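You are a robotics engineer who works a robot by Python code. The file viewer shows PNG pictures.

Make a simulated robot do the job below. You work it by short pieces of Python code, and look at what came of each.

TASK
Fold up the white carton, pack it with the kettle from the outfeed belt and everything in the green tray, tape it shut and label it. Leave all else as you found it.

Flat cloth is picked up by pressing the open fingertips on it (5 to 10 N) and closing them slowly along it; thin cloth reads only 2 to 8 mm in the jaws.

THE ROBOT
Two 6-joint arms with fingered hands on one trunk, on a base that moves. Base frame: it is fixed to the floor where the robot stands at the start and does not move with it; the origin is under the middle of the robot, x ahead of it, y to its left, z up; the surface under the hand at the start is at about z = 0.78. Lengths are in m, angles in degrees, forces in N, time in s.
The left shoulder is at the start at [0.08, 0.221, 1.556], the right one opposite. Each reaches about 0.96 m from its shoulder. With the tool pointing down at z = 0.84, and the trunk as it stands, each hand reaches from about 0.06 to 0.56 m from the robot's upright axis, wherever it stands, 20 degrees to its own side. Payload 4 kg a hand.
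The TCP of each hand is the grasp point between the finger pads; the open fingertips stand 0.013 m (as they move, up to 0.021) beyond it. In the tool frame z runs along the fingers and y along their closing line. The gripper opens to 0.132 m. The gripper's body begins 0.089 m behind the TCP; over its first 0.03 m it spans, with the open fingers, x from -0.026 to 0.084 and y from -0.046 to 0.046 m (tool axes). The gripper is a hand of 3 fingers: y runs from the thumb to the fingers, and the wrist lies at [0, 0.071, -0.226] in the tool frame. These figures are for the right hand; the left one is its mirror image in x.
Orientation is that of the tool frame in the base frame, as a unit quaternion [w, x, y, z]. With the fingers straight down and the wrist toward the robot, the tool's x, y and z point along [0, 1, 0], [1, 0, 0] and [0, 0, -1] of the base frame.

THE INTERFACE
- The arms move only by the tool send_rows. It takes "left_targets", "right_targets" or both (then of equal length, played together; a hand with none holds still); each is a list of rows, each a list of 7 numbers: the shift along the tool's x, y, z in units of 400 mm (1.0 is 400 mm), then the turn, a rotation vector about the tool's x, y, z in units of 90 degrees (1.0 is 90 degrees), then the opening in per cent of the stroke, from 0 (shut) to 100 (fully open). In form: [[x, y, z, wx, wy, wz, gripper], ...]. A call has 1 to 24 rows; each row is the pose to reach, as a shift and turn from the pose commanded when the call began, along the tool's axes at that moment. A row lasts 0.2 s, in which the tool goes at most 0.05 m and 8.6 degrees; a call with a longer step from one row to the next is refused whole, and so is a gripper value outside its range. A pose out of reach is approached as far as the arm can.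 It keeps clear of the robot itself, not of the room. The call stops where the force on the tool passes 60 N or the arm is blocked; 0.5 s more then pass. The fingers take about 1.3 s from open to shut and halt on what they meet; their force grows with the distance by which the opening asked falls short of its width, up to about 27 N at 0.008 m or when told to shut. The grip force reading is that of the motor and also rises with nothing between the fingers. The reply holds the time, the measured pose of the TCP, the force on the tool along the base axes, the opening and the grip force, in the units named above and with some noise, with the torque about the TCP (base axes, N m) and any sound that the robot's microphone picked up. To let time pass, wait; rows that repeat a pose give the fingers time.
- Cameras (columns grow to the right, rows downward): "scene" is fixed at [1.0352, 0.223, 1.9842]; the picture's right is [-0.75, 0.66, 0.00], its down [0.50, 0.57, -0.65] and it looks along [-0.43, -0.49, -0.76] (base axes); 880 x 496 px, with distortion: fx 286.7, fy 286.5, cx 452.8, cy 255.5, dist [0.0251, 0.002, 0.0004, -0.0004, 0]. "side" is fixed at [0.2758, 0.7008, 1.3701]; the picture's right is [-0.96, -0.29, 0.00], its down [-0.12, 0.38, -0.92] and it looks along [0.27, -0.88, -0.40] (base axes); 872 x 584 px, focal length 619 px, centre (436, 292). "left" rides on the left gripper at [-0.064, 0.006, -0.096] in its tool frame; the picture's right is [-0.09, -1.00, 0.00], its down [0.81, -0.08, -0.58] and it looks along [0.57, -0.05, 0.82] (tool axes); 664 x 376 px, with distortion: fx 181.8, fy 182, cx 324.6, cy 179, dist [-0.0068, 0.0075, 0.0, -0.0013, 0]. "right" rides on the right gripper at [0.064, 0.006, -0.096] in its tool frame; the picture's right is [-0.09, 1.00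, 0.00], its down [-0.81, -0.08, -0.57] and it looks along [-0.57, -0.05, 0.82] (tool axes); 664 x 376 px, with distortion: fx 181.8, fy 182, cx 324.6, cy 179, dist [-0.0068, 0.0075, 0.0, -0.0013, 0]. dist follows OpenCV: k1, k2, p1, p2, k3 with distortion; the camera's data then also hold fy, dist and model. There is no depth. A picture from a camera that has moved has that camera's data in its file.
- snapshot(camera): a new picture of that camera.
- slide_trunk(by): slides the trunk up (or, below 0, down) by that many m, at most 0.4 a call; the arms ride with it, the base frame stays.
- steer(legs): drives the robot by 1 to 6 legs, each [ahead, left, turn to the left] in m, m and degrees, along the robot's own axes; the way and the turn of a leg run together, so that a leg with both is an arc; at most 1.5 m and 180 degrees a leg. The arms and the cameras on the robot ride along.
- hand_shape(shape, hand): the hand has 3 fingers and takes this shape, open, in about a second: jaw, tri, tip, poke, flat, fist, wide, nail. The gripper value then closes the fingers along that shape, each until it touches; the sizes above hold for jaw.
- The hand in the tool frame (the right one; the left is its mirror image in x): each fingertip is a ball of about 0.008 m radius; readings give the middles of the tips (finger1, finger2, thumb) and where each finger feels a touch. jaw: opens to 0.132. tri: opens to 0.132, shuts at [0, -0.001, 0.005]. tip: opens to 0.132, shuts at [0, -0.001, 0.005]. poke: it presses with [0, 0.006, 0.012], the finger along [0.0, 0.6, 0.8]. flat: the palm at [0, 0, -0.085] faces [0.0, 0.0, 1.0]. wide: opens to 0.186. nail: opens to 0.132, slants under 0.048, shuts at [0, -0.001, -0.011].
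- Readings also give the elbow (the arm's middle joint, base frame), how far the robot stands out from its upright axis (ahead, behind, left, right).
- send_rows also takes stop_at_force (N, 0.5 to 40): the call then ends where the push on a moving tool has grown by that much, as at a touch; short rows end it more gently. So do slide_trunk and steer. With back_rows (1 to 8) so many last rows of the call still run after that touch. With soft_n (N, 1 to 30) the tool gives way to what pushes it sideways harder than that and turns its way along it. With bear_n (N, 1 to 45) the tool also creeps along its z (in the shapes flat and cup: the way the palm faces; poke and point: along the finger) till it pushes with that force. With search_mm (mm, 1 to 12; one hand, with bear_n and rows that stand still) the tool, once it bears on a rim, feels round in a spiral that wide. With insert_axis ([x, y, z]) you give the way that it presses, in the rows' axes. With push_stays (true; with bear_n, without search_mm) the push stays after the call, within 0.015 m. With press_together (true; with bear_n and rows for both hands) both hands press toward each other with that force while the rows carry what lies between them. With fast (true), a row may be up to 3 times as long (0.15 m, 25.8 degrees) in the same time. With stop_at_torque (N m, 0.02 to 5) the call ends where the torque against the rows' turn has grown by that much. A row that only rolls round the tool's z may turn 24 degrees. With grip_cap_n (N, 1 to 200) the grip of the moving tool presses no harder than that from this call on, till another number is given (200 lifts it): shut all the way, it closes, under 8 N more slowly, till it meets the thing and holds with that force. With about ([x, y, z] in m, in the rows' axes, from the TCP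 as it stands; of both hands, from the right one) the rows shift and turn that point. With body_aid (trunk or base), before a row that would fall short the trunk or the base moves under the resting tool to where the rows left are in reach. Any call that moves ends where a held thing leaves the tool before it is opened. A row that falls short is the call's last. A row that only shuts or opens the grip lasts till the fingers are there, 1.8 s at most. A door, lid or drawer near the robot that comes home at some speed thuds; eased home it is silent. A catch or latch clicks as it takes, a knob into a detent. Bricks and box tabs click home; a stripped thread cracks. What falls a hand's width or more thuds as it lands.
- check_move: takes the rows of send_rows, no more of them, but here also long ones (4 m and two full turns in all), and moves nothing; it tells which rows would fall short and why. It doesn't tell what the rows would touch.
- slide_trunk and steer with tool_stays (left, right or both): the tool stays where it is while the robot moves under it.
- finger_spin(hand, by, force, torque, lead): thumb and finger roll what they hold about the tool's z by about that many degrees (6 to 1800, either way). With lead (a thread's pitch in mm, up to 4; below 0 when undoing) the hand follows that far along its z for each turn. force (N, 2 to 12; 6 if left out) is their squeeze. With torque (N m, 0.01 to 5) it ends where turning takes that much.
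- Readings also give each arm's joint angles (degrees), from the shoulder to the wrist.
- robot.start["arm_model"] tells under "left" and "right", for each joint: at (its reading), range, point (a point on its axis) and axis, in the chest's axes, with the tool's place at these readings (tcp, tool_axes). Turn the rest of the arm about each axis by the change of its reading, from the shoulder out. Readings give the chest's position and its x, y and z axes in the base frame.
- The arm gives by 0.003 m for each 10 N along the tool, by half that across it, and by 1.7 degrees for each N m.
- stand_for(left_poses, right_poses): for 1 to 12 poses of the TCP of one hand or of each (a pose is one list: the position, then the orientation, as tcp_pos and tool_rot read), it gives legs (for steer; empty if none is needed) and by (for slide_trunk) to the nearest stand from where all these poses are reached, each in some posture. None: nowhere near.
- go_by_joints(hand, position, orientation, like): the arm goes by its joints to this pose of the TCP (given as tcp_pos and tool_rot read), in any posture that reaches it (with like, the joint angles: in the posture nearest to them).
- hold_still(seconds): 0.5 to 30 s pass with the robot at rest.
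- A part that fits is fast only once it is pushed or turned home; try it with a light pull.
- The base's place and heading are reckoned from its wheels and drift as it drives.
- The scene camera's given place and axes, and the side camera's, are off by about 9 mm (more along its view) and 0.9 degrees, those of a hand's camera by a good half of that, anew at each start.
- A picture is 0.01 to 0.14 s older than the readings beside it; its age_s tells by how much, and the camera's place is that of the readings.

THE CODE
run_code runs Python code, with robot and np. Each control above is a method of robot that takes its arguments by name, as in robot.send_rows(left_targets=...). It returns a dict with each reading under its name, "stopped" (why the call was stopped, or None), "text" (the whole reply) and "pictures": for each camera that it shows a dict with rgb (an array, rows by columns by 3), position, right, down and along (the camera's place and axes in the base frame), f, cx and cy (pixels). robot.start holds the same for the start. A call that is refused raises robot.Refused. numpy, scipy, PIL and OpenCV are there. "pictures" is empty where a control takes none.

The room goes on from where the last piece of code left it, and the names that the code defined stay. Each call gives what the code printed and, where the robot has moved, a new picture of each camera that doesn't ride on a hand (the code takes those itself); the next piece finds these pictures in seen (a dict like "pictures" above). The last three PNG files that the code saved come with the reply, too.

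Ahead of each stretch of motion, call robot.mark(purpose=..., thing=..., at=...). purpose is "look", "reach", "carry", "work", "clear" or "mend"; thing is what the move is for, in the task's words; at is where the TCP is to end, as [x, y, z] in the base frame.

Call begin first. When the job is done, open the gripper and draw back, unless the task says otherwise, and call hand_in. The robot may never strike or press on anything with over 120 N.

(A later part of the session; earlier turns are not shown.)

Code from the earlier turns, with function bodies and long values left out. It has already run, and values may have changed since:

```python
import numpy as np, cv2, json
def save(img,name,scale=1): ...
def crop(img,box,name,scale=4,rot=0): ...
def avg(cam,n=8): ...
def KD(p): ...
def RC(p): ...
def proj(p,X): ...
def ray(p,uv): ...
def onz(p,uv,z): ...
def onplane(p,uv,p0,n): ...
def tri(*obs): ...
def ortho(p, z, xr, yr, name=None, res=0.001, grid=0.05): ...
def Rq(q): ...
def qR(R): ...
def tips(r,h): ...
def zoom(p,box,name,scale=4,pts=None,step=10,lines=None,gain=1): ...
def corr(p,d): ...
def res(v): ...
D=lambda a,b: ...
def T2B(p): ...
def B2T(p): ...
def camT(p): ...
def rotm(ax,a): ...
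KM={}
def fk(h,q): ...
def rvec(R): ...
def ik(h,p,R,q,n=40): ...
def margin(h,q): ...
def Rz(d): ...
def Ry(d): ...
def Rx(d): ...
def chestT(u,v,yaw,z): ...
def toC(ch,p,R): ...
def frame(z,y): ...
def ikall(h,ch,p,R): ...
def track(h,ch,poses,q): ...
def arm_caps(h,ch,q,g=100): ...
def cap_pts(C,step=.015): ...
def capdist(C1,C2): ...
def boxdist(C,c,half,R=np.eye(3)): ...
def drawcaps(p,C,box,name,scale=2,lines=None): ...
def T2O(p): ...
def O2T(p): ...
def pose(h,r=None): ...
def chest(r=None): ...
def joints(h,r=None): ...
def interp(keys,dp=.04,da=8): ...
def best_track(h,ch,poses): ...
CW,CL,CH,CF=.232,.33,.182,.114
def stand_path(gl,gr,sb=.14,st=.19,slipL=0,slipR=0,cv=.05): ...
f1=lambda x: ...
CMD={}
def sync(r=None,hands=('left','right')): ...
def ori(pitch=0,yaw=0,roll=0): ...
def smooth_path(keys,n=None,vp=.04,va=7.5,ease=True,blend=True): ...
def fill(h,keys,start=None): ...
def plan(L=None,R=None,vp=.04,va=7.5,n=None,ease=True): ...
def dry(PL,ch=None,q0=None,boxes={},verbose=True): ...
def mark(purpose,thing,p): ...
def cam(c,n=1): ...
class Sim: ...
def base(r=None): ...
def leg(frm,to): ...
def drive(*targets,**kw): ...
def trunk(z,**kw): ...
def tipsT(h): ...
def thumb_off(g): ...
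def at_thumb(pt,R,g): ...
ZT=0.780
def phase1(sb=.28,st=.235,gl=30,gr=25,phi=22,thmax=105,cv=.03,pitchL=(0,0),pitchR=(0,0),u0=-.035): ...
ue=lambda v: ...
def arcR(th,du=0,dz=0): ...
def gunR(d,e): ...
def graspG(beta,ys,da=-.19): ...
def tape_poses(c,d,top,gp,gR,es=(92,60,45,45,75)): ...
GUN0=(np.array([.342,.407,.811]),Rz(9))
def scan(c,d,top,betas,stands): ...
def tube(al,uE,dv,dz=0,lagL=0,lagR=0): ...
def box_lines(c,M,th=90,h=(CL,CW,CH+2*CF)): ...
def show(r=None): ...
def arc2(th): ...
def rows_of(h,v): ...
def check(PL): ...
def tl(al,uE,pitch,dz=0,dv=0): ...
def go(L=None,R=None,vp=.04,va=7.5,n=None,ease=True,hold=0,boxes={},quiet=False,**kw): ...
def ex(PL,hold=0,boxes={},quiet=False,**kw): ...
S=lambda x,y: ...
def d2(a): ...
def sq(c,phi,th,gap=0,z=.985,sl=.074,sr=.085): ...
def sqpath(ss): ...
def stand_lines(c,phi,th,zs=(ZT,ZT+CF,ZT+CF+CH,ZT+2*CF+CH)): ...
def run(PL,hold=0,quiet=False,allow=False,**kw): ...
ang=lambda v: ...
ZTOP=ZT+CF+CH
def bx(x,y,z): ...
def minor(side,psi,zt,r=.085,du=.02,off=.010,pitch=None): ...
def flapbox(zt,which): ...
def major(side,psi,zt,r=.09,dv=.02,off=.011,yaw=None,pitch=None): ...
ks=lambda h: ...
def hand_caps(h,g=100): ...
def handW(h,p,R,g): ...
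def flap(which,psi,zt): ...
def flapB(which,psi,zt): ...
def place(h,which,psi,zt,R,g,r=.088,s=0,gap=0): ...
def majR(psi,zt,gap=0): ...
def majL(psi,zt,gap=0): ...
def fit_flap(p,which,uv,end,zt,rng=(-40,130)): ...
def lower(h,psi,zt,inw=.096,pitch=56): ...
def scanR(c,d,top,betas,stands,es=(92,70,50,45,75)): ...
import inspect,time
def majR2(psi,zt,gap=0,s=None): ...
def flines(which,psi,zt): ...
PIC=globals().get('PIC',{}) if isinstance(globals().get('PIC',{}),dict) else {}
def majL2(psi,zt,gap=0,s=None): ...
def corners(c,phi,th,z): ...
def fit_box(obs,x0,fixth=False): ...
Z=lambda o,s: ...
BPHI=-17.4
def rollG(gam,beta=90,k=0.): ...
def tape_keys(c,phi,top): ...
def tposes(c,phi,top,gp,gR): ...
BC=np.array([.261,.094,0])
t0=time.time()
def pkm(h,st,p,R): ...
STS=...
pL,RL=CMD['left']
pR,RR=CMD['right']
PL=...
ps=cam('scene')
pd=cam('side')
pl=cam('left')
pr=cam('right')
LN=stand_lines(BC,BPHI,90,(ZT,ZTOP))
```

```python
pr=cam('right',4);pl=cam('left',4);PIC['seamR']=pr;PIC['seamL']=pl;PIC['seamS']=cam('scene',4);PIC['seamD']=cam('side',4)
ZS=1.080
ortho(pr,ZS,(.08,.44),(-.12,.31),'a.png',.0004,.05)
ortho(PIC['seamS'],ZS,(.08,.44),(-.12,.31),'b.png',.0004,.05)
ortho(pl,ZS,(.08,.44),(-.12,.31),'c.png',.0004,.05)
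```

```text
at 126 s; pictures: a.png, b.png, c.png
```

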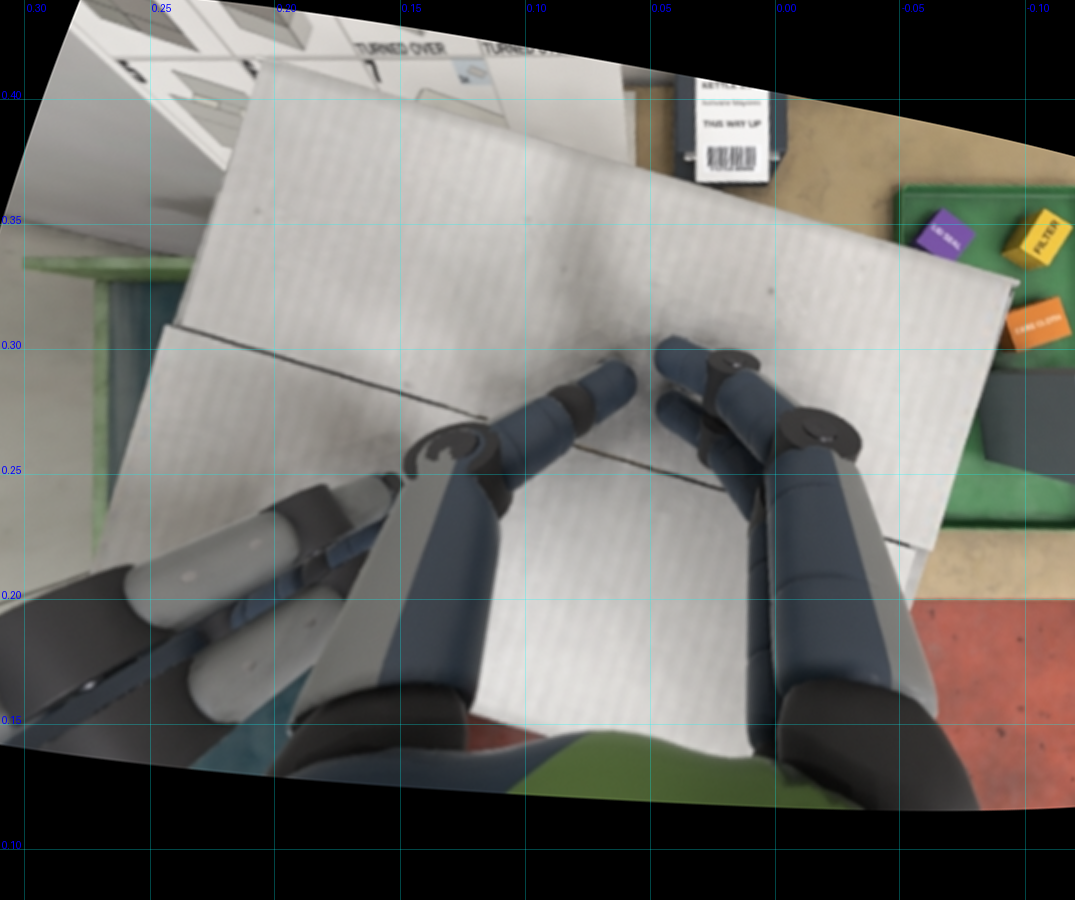

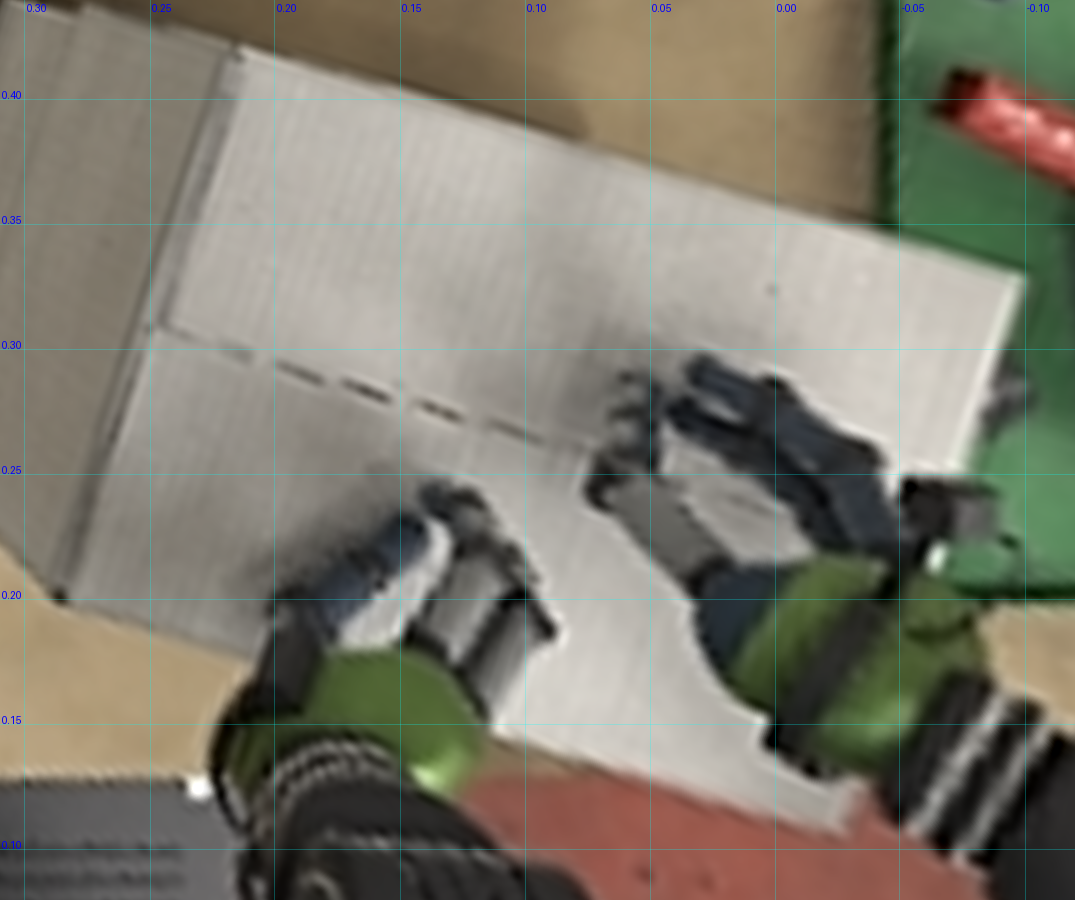

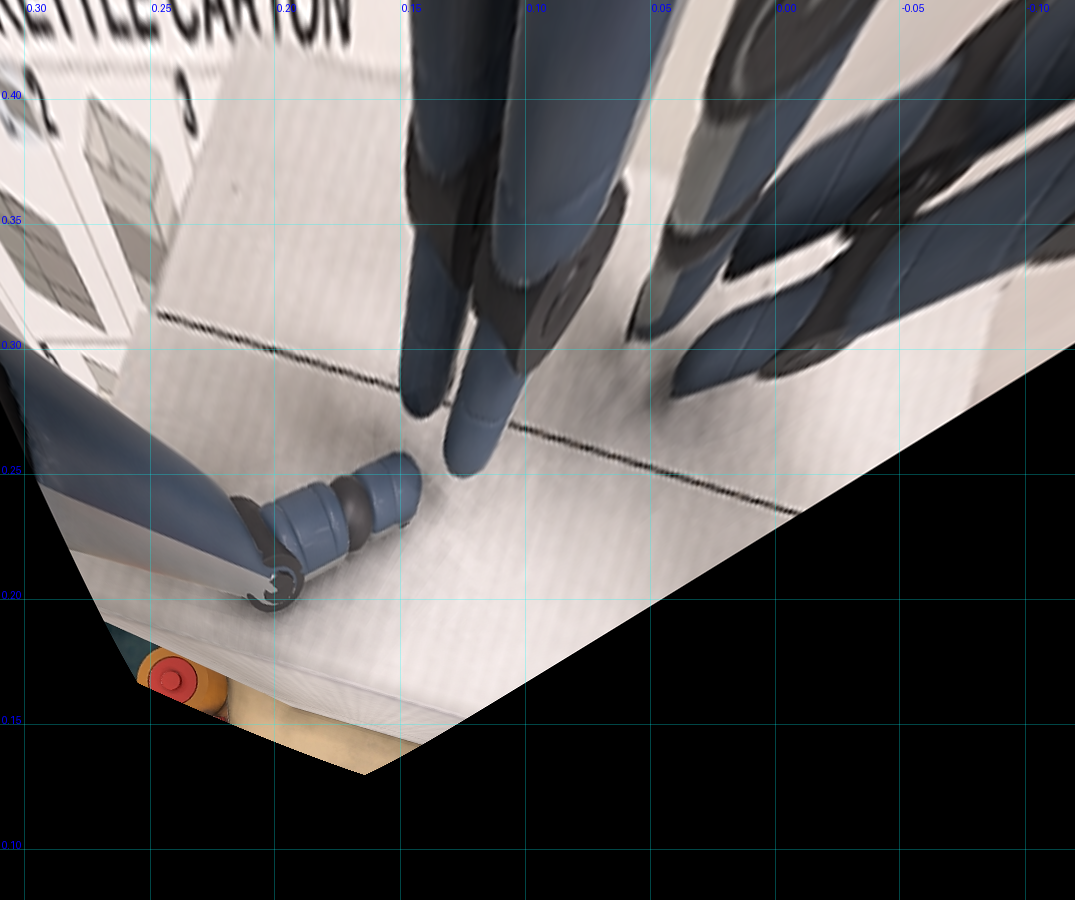

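```python
BC=np.array([.264,.093,0]);BPHI=-16.7;ZS=1.080
CTRL=(np.array([-.435,.505,.91]),np.array([.07,.05,.065]),np.eye(3))
BOARD=(np.array([.525,.29,.905]),np.array([.004,.21,.147]),Ry(31))
def body(zt,extra=0): return (bx(0,0,(ZT+zt+extra)/2),np.array([CW/2,CL/2,(zt+extra-ZT)/2]),Rz(BPHI))
def gun_caps(p,R):
    "capsules of the gun at roller pose p,R"
    C=[((0,0,-.015),(0,0,.015),.0125),((-.17,.03,0),(-.28,.03,0),.019),((0,.005,-.028),(-.16,.005,-.028),.005),((-.012,.02,-.02),(-.012,.02,.02),.006),((-.16,.08,-.028),(-.16,.005,-.028),.005)]
    for t in np.radians(np.arange(0,360,45)): C.append(((-.105+.042*np.cos(t),.059+.042*np.sin(t),-.016),(-.105+.042*np.cos(t),.059+.042*np.sin(t),.016),.013))
    return [(p+R@np.array(a),p+R@np.array(b),r) for a,b,r in C]
gp,gR=rollG(125,80,.003)
def G2H(p,R): return (np.array(p)+R@gp,R@gR)
def H2G(p,R): Rg=R@gR.T;return (p-Rg@gp,Rg)
ST1=(-.37,.18,16)
pk=G2H(*GUN0)
for z in (1.28,1.32,1.36):
    print(z,[np.degrees(q).round(0) for q in ikall('right',chestT(*ST1,z),*pk)])
P=tposes(BC,BPHI,ZS,gp,gR)
for z in (1.48,1.52,1.56,1.585):
    for q in ikall('right',chestT(*ST1,z),*P[0]):
        Q,E=track('right',chestT(*ST1,z),P,q);print(z,E.max().round(4),np.degrees(Q[[0,len(Q)//3,2*len(Q)//3,-7,-1]]).round(0).tolist())
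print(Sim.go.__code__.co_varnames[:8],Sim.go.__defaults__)
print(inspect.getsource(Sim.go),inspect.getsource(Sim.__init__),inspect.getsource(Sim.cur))
```

```text
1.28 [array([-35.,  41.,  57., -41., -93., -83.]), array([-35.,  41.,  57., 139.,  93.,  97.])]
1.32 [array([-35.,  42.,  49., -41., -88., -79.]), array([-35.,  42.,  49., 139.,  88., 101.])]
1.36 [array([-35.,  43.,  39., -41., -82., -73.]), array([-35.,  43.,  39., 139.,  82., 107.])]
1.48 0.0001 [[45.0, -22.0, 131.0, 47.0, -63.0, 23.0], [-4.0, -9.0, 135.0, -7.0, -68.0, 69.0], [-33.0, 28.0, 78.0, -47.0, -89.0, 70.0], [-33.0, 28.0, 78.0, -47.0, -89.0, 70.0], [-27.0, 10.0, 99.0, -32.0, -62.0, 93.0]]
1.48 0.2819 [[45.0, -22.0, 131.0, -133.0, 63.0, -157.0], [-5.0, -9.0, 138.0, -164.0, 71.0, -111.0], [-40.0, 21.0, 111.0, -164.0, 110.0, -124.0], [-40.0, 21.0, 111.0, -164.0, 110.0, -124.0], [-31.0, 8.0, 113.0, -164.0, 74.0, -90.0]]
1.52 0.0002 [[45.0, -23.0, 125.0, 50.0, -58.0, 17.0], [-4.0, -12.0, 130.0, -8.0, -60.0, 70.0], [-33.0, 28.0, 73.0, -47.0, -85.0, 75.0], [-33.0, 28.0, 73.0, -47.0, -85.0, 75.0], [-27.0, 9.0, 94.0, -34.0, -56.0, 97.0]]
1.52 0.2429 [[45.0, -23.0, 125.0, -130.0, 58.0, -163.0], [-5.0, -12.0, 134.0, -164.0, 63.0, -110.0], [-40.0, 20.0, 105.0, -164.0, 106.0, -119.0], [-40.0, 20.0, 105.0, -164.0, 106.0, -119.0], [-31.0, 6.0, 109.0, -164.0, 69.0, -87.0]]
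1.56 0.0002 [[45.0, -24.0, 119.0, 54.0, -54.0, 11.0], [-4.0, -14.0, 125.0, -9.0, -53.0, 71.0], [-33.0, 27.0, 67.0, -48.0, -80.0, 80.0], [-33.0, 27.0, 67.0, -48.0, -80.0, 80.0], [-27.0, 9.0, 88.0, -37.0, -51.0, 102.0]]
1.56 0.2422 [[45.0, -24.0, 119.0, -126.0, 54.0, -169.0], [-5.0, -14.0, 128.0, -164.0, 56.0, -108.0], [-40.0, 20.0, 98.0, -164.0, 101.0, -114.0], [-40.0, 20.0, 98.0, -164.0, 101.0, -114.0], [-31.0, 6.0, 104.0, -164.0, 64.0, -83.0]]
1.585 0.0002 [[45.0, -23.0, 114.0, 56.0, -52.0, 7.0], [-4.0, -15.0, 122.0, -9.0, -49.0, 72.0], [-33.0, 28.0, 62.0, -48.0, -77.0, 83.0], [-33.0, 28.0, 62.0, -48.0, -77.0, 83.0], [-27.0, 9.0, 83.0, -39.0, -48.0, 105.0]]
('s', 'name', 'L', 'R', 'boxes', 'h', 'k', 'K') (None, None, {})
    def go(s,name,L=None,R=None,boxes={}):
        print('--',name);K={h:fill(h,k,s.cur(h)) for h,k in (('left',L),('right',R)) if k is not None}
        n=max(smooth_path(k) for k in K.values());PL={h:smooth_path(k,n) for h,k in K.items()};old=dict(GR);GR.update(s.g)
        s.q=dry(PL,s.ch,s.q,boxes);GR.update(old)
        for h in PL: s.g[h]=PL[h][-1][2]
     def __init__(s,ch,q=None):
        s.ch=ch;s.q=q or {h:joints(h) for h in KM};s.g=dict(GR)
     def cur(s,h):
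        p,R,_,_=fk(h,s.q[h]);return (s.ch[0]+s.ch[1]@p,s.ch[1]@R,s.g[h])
at 126 s; pictures: none, as the robot has not moved
```

```python
from scipy.interpolate import CubicSpline
def fkT(h,ch,q):
    p,R,_,_=fk(h,q);return ch[0]+ch[1]@p,ch[1]@R
def near_q(h,ch,p,R,ref):
    S=ikall(h,ch,p,R);q,e=ik(h,*toC(ch,p,R),np.radians(ref))
    if e<1e-3:S.append(q)
    return min(S,key=lambda q:np.abs(q-np.radians(ref)).sum())
def jkeys(h,ch,q0,goal,ref,dpos=None,g=None,n=8,R0=None):
    "keys along a joint-space line to goal (p,R); dpos: list of (t,offset) added to the position"
    q1=near_q(h,ch,goal[0],goal[1],ref);K=[]
    for t in np.arange(1,n+1)/n:
        p,R=fkT(h,ch,q0+(q1-q0)*t)
        if dpos is not None:
            tt=[0]+[a for a,b in dpos]+[1];oo=np.array([[0,0,0]]+[b for a,b in dpos]+[[0,0,0]],float);p=p+np.array([np.interp(t,tt,oo[:,j]) for j in range(3)])
        K.append((p,R,None if g is None else g[0]+(g[1]-g[0])*t))
    K[-1]=(np.array(goal[0],float),goal[1],K[-1][2]);return K
def rebase(pR,chA,chB):
    "pose that, held in chest chB, will be pR once the chest is at chA"
    pc,Rc=toC(chA,*pR[:2]);return chB[0]+chB[1]@pc,chB[1]@Rc
ST1=(-.385,.18,13);ZPK=1.30
chP=chestT(*ST1,ZPK);ch0=chest()
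hov=(pk[0]-pk[1][:,2]*.13,pk[1]);hov0=rebase(hov,chP,ch0);print('hover now',hov0[0])
pL,RL=CMD['left'];pR,RR=CMD['right']
upR=(pR+[-.003,0,.10],RR);qu=near_q('right',ch0,*upR,np.degrees(joints('right')))
Rk=[upR]+jkeys('right',ch0,qu,hov0,[-35,42,49,-41,-88,-79],g=(3,100),dpos=[(.3,(0,0,.02)),(.7,(0,0,.02))])
Lk=[(pL+[-.01,.02,.09],ori(38,-55,0)),((.24,.32,1.26),ori(30,-35,20),20),((.30,.48,1.33),ori(25,-10,50),55)]
for k in Rk: print(k[0].round(3),k[1][:,2].round(2))
bxs=dict(near=flapB('near',57,ZTOP),far=flapB('far',57,ZTOP))
PLl=plan(L=Lk)['left'];PLr=plan(R=Rk)['right'];print(len(PLl),len(PLr))
n=len(PLr);PL={'left':PLl+[PLl[-1]]*(n-len(PLl)),'right':PLr}
qe=dry(PL,boxes=bxs);print(check(PL))
bxs=dict(body=body(ZS,.06),ctrl=CTRL,board=BOARD)
for h in KM:
    C=arm_caps(h,chP,qe[h],100);print(h,{k:round(boxdist(C,*b),3) for k,b in bxs.items()},fkT(h,chP,qe[h])[0])
s=Sim(chP,qe);s.g={'left':55,'right':100};s.go('grasp',R=[pk],boxes=bxs)
```

```text
hover now [0.262 0.158 1.222]
[0.282 0.05  1.2  ] [ 0.51 -0.01 -0.86]
[0.321 0.05  1.226] [ 0.72 -0.1  -0.69]
[0.35  0.068 1.256] [ 0.86 -0.05 -0.51]
[0.364 0.101 1.275] [ 0.91  0.1  -0.4 ]
[0.364 0.137 1.278] [ 0.87  0.28 -0.4 ]
[0.35  0.167 1.269] [ 0.75  0.42 -0.52]
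[0.326 0.182 1.25 ] [ 0.57  0.44 -0.7 ]
[0.295 0.178 1.23 ] [ 0.36  0.33 -0.88]
[0.262 0.158 1.222] [ 0.15  0.09 -0.99]
13 34
left n 34 err 0.0000 margin [ 82.  81.  29. 153.   0. 102.] min|j6| 89 step 5 end [ 25.  23. 111.  -6. -89. -70.]
right n 34 err 0.0001 margin [ 70.  79.  48. 122.  11.  67.] min|j6| 69 step 7 end [ -37.   45.   69.  -42. -104.  -95.]
  arms 0.043@0 {'table_l': (0.314, 0), 'table_r': (0.319, 0), 'near_l': (-0.009, 0), 'near_r': (0.015, 0), 'far_l': (0.046, 0), 'far_r': (-0.009, 0)}
right hand would fall short: row 21, 22, 23, 24 (row 21: joint 6 at its end (1 is at the shoulder); short by 0.007 m and 118.0 degrees; another posture of the arm reaches the last pose; with body_aid the robot looks for a place from which the rows are in reach)
left fingertips at the last pose, as now bent (base frame): [[0.787, 0.199, 1.324], [0.802, 0.208, 1.341], [0.798, 0.221, 1.321]]
right fingertips at the last pose, as now bent (base frame): [[0.624, -0.061, 1.213], [0.648, -0.056, 1.216], [0.639, -0.082, 1.215]]
left {'body': 0.395, 'ctrl': 0.075, 'board': 0.404} [0.177 0.755 1.05 ]
right {'body': 0.087, 'ctrl': 0.314, 'board': 0.227} [0.213 0.433 0.942]
-- grasp
right n 5 err 0.0000 margin [ 70.  77.  41. 122.  13.  79.] min|j6| 86 step 8 end [-37.  47.  43. -41. -86. -79.]
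  arms 0.151@0 {'table_r': (0.019, 4), 'body_r': (0.089, 0), 'ctrl_r': (0.314, 1), 'board_r': (0.158, 4)}
at 126 s; pictures: scene, side
```

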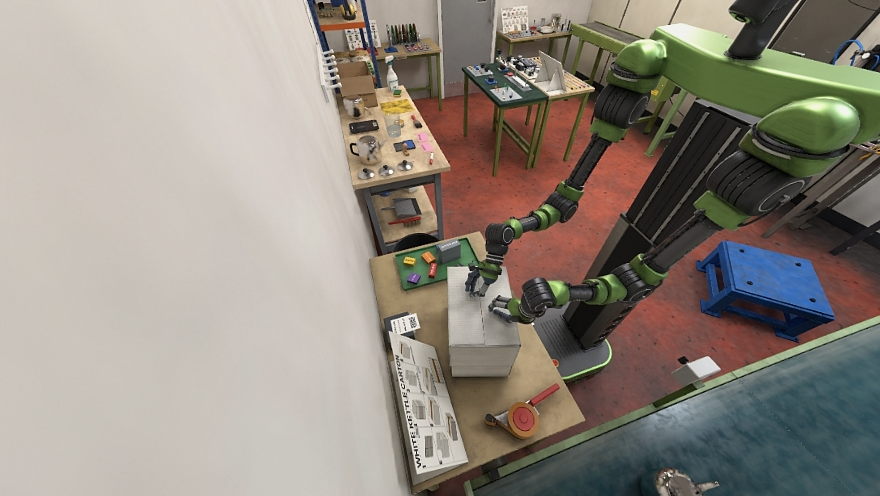

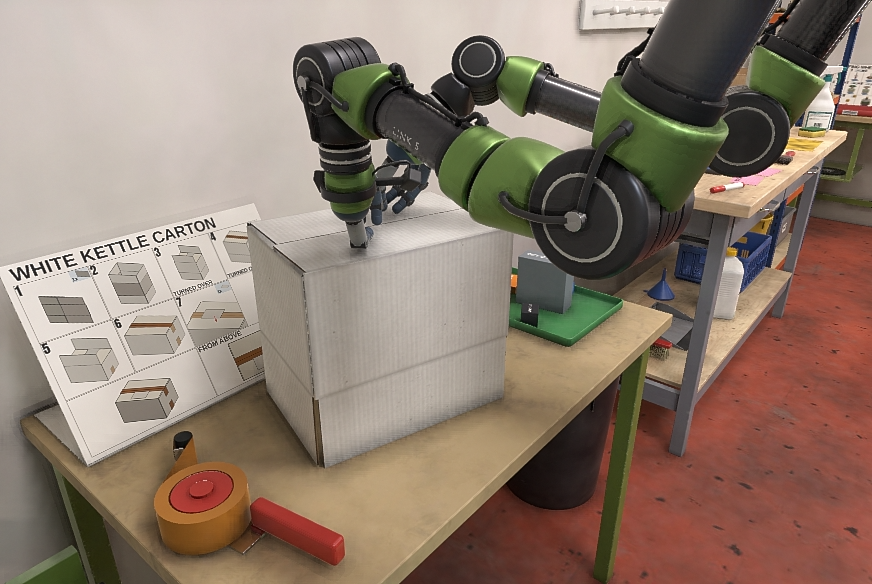

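```python
def rows_of(h,v):
    p0,R0=CMD[h];out=[];prev=np.zeros(3)
    for p,R,g in v:
        w=np.degrees(rvec(R0.T@R));n=np.linalg.norm(w)
        if n>1e-6:
            w2=w*(1-360/n)
            if np.linalg.norm(w2-prev)<np.linalg.norm(w-prev): w=w2
        prev=w;out.append([*map(float,R0.T@(p-p0)/.4),*map(float,w/90),float(np.clip(g,0,100))])
    return out
def pad(PL):
    n=max(len(v) for v in PL.values());return {h:list(v)+[v[-1]]*(n-len(v)) for h,v in PL.items()}
ex_=d2(BPHI)
relL=[(pL-ex_*a+[0,0,b],RL,3) for a,b in [(0,.007),(.002,.02),(.007,.036)]]
relR=[(pR+ex_*a+[0,0,b],RR,3) for a,b in [(0,.008),(.003,.024),(.009,.043)]]
Lk=[(pL+[-.015,.02,.09],ori(33,-53,5)),((.24,.32,1.26),ori(25,-35,20),20),((.30,.48,1.33),ori(25,-10,50),55)]
def planfrom(h,start,keys,**kw):
    k=fill(h,keys,start);n=smooth_path(k,None,**kw);return smooth_path(k,n,**kw)
PL=pad({'left':relL+planfrom('left',relL[-1],Lk),'right':relR+planfrom('right',relR[-1],Rk,va=8)})
qe=dry(PL,boxes=dict(near=flapB('near',57,ZTOP),far=flapB('far',57,ZTOP)));t=check(PL);print(t)
if t.startswith('every row'):
    mark('reach','tape gun',hov0[0]);r=run(PL)
    ps=cam('scene');pd=cam('side');pr=cam('right')
    LN=stand_lines(BC,BPHI,90,(ZT,ZTOP))+flines('near',57,ZTOP)+flines('far',57,ZTOP)
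    zoom(pd,(170,120,560,490),'b.png',2.5,step=0,lines=LN)
    zoom(pr,(0,0,664,376),'c.png',2,step=0,lines=LN)
```

```text
left n 35 err 0.0001 margin [ 82.  77.  29. 151.   4. 102.] min|j6| 89 step 6 end [ 25.  23. 111.  -6. -89. -70.]
right n 35 err 0.0001 margin [ 70.  79.  48. 122.  11.  67.] min|j6| 67 step 7 end [ -37.   45.   69.  -42. -104.  -95.]
  arms 0.040@0 {'table_l': (0.304, 0), 'table_r': (0.309, 0), 'near_l': (-0.01, 0), 'near_r': (0.011, 0), 'far_l': (0.045, 1), 'far_r': (-0.009, 0)}
every row is in reach
left fingertips at the last pose, as now bent (base frame): [[0.787, 0.199, 1.324], [0.802, 0.208, 1.341], [0.798, 0.221, 1.321]]
right fingertips at the last pose, as now bent (base frame): [[0.624, -0.061, 1.213], [0.648, -0.056, 1.216], [0.639, -0.082, 1.215]]
left [0.297 0.479 1.328] z [ 0.89 -0.15 -0.43] y [ 0.14 -0.8   0.58] F [-0.1 -0.   0.2]  T [-0.03  0.03  0.05] w 0.0729 gf 0.1 q [ 25.  22. 114.  -6. -90. -70.]
right [0.263 0.158 1.22 ] z [ 0.14  0.08 -0.99] y [-0.51  0.86  0.  ] F [ 0.2 -0.3 -0.4]  T [ 0.01 -0.02  0.01] w 0.1322 gf 0.0 q [ -37.   44.   70.  -42. -105.  -95.]
t 134.3 []
at 134 s; pictures: scene, side, b.png, c.png
```

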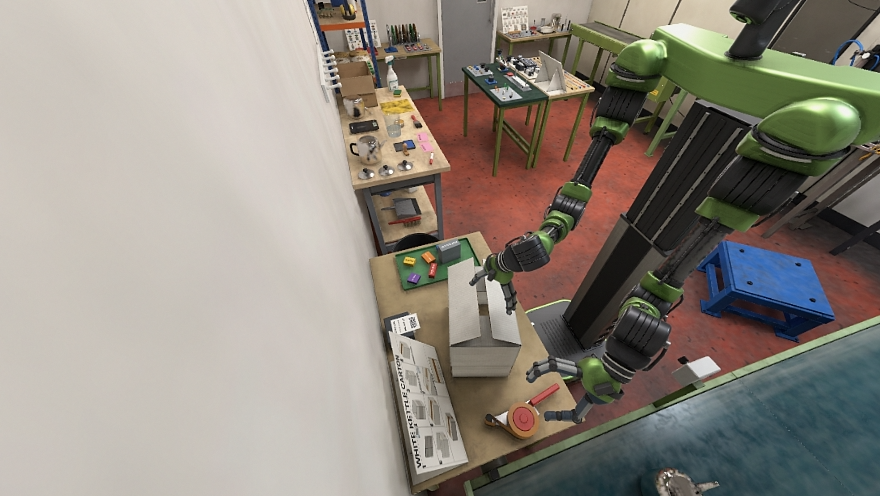

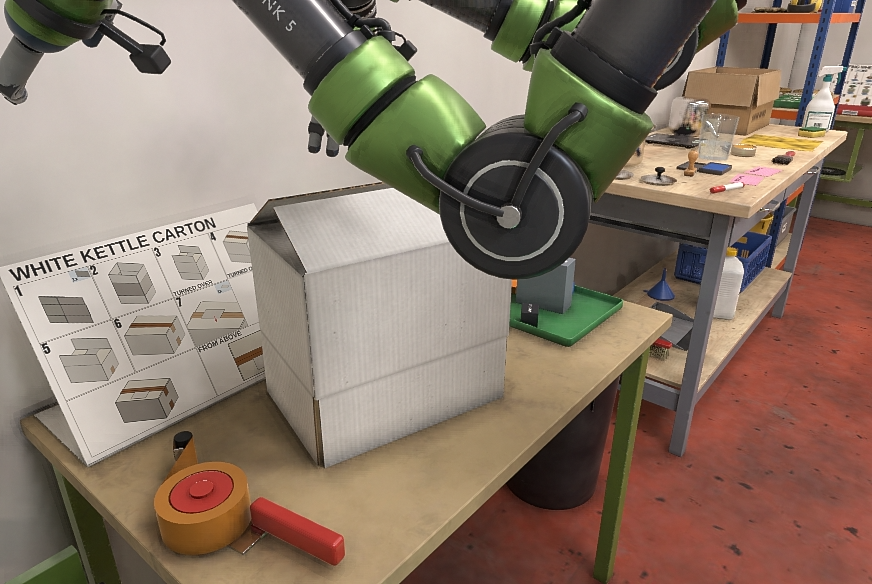

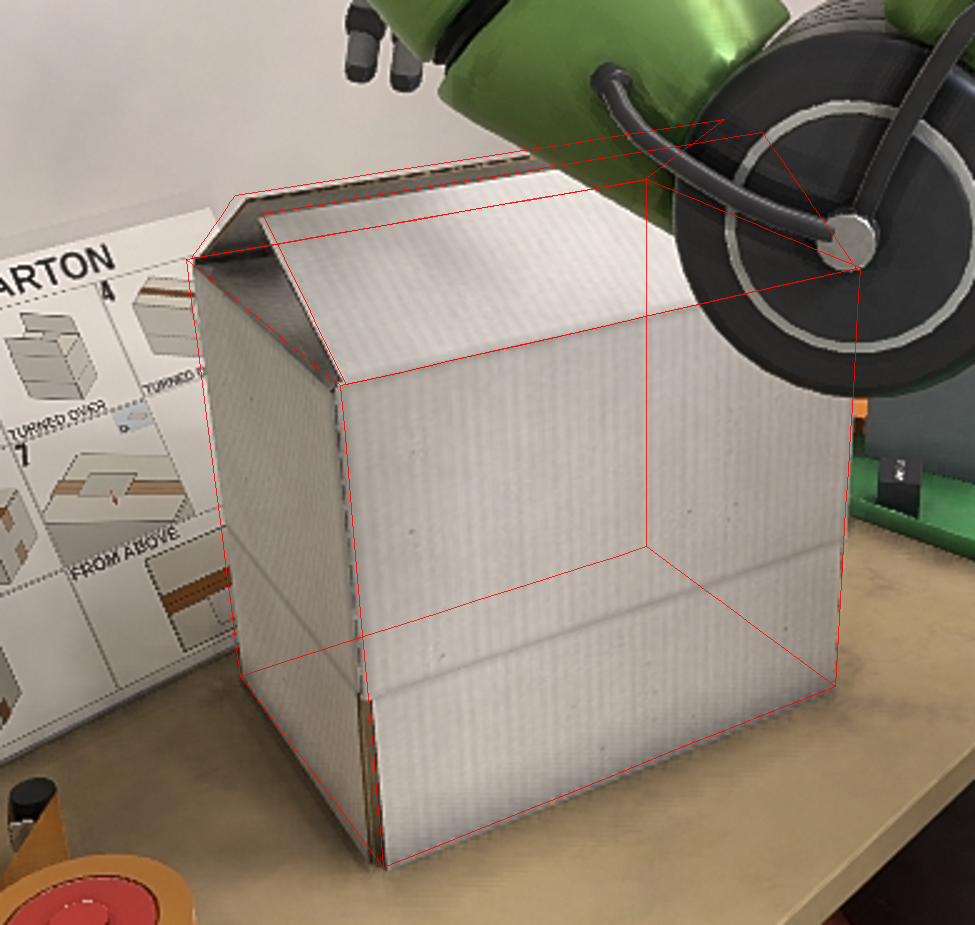

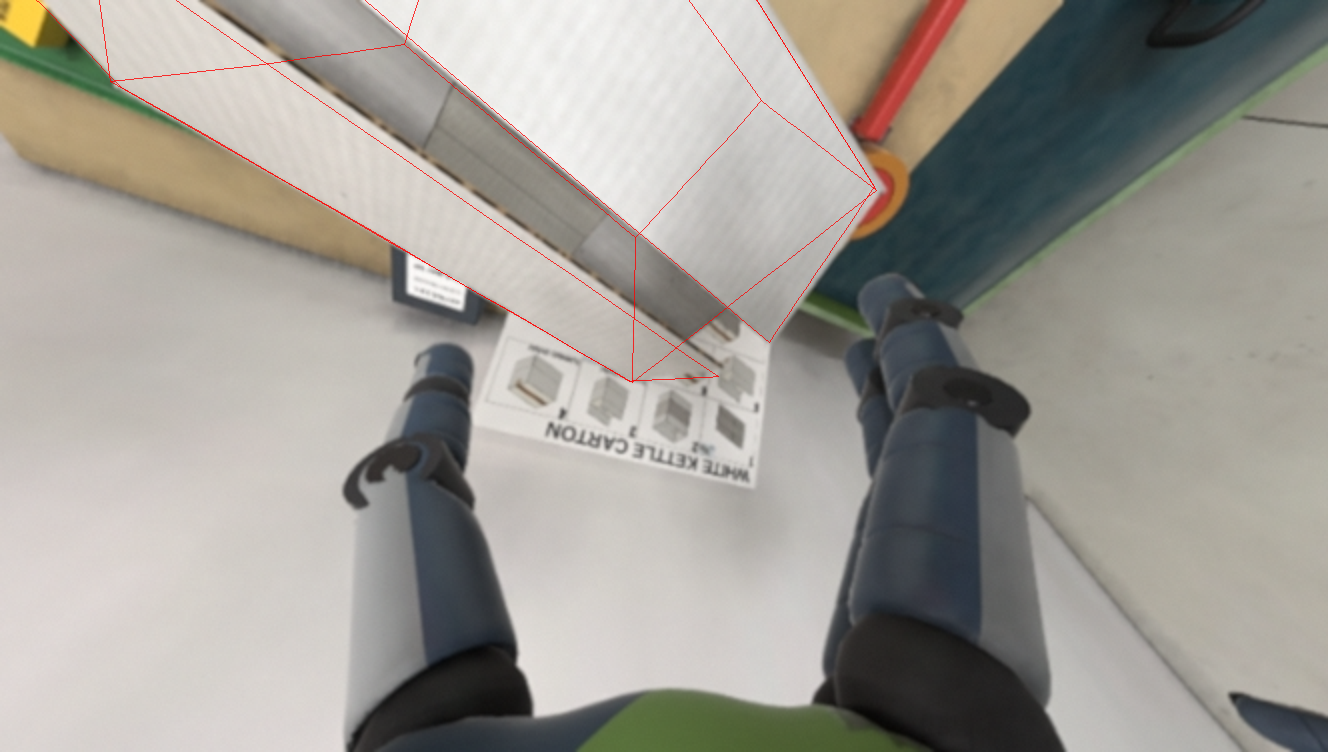

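```python
mark('reach','tape gun',hov[0]+[0,0,.28])
r=drive(ST1)
ps=cam('scene');pr=cam('right');pl=cam('left')
def blines(b):
    c,h,R=b;out=[]
    for i in range(3):
        j,k=(i+1)%3,(i+2)%3
        for s1 in(-1,1):
            for s2 in(-1,1):
                o=c+R[:,j]*h[j]*s1+R[:,k]*h[k]*s2;out.append((o-R[:,i]*h[i],o+R[:,i]*h[i]))
    return out
def circ(c,r,R=np.eye(3),n=24):
    P=[np.array(c)+R@np.array([r*np.cos(t),r*np.sin(t),0]) for t in np.linspace(0,2*np.pi,n+1)];return list(zip(P[:-1],P[1:]))
def gun_lines(p,R):
    W=lambda *x:p+R@np.array(x)
    return circ(W(-.105,.059,.025),.054,R)+circ(W(-.105,.059,-.025),.054,R)+circ(W(0,0,.025),.0122,R,12)+circ(W(0,0,-.025),.0122,R,12)+blines((W(-.2265,.03,0),np.array([.0635,.01,.016]),R))
zoom(ps,(400,200,800,496),'a.png',3,step=0,lines=blines(CTRL)+gun_lines(*GUN0))
zoom(pr,(0,0,664,376),'c.png',2,step=0,lines=gun_lines(*GUN0)+LN)
chP=chestT(*base(),ZPK)
bxs=dict(body=body(ZS,.06),ctrl=CTRL,board=BOARD)
for h in KM:
    C=arm_caps(h,chP,joints(h),100);print(h,{k:round(boxdist(C,*b),3) for k,b in bxs.items()},fkT(h,chP,joints(h))[0],C[-2][0])
```

```text
legs [[ 0.011  0.135 12.94 ]] base [-0.381  0.179 12.96 ]
left [0.18  0.752 1.327] z [ 0.9   0.05 -0.43] y [ 0.32 -0.75  0.58] F [ 0.5 -1.  -0.5]  T [0.04 0.01 0.07] w 0.073 gf 0.1 q [ 25.  22. 114.  -6. -90. -70.]
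right [0.218 0.431 1.22 ] z [ 0.11  0.11 -0.99] y [-0.7   0.72  0.  ] F [ 0.7 -0.  -0.1]  T [-0.01  0.01 -0.02] w 0.1322 gf 0.0 q [ -37.   44.   70.  -42. -105.  -95.]
t 136.5 []
left {'body': 0.39, 'ctrl': 0.075, 'board': 0.404} [0.174 0.749 1.052] [-0.226  0.532  0.968]
right {'body': 0.083, 'ctrl': 0.317, 'board': 0.227} [0.212 0.428 0.942] [-0.085  0.212  1.058]
at 137 s; pictures: scene, side, a.png, c.png
```

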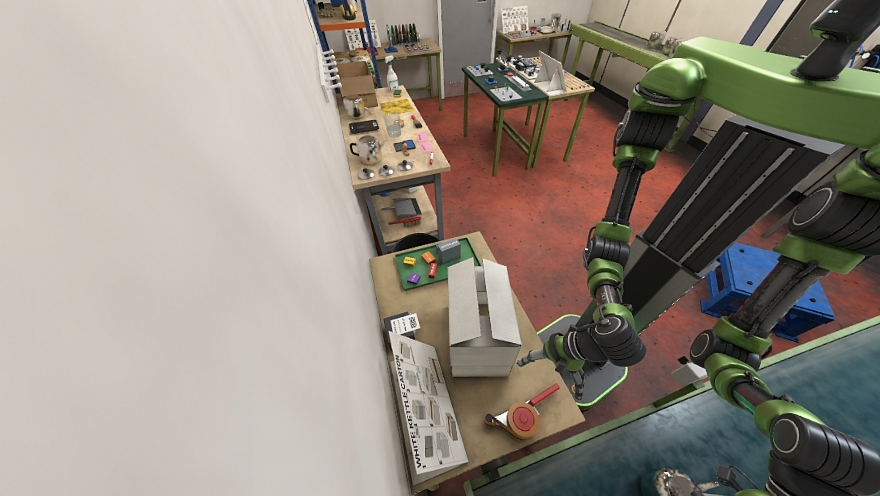

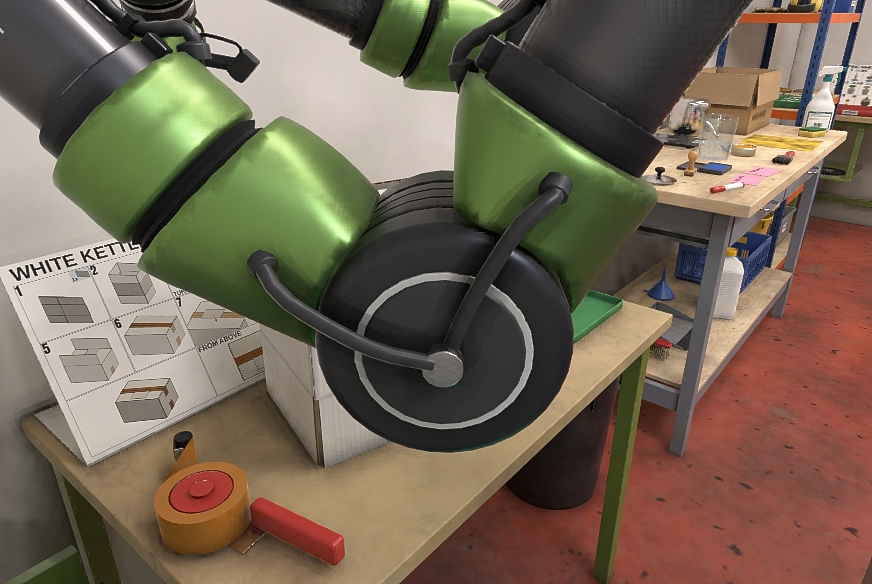

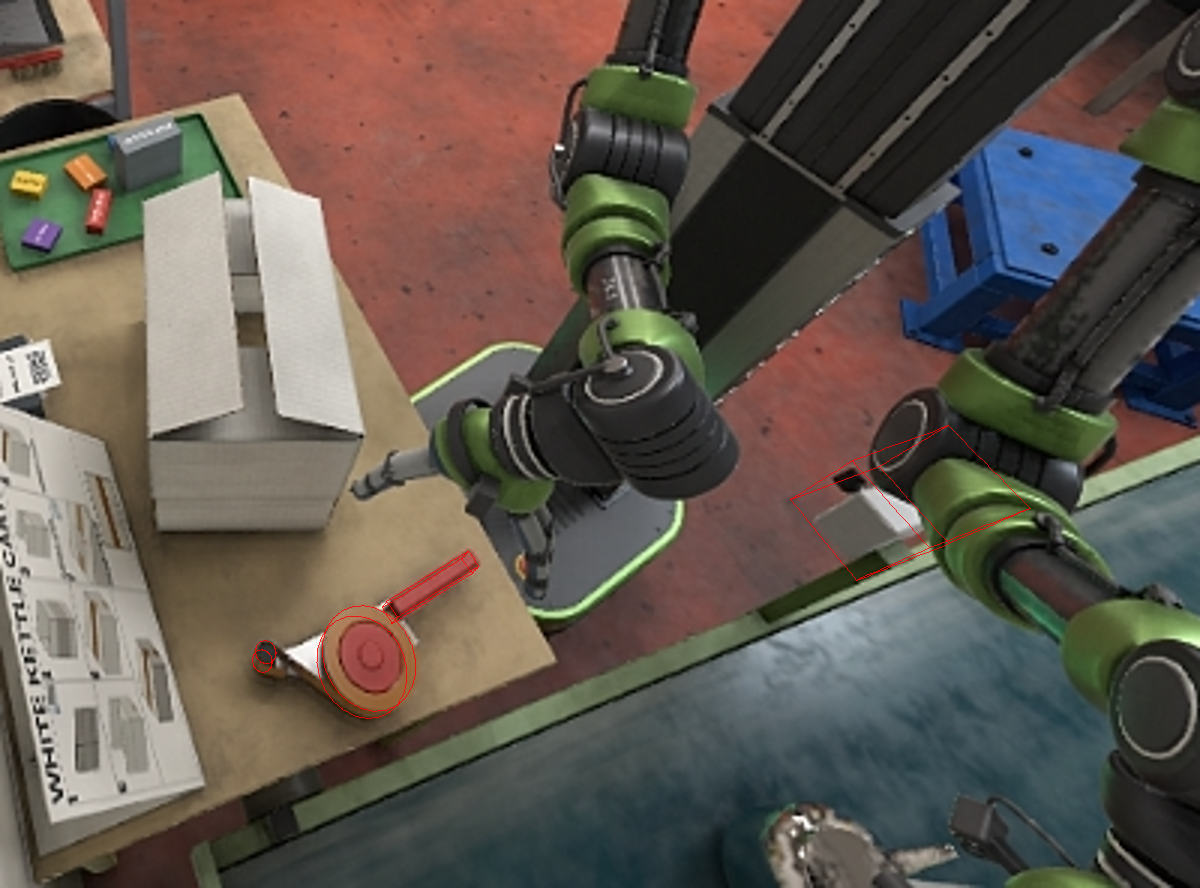

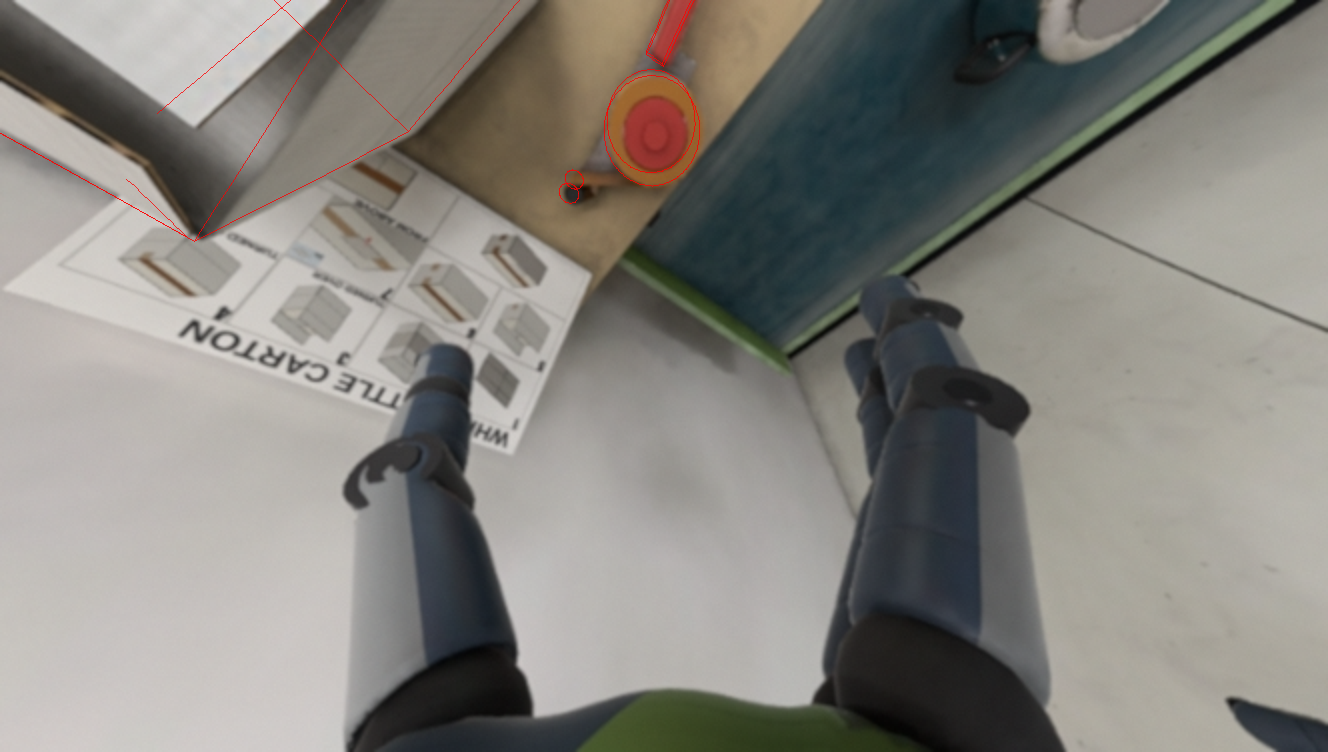

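```python
PIC['gunA']=cam('right',3)
mark('reach','tape gun',hov[0])
r=trunk(1.30)
ps=cam('scene');pr=cam('right',4);pl=cam('left',3);PIC['gunB']=pr;PIC['ketL']=pl
zoom(pr,(200,0,480,240),'c.png',5,step=0,lines=gun_lines(*GUN0))
zoom(pr,(0,0,664,376),'b.png',2,step=0)
```

```text
left [0.179 0.753 1.048] z [ 0.9   0.05 -0.43] y [ 0.32 -0.75  0.58] F [-0.3 -0.1 -1.2]  T [ 0.01  0.01 -0.01] w 0.073 gf 0.0 q [ 25.  22. 113.  -6. -90. -70.]
right [0.217 0.431 0.939] z [ 0.11  0.11 -0.99] y [-0.7   0.72  0.  ] F [-0.2  0.7 -0.4]  T [-0.02  0.   -0.01] w 0.1322 gf 0.1 q [ -37.   44.   70.  -42. -105.  -95.]
t 140.7 []
chest [-0.38   0.181  1.301]
at 141 s; pictures: scene, side, c.png, b.png
```

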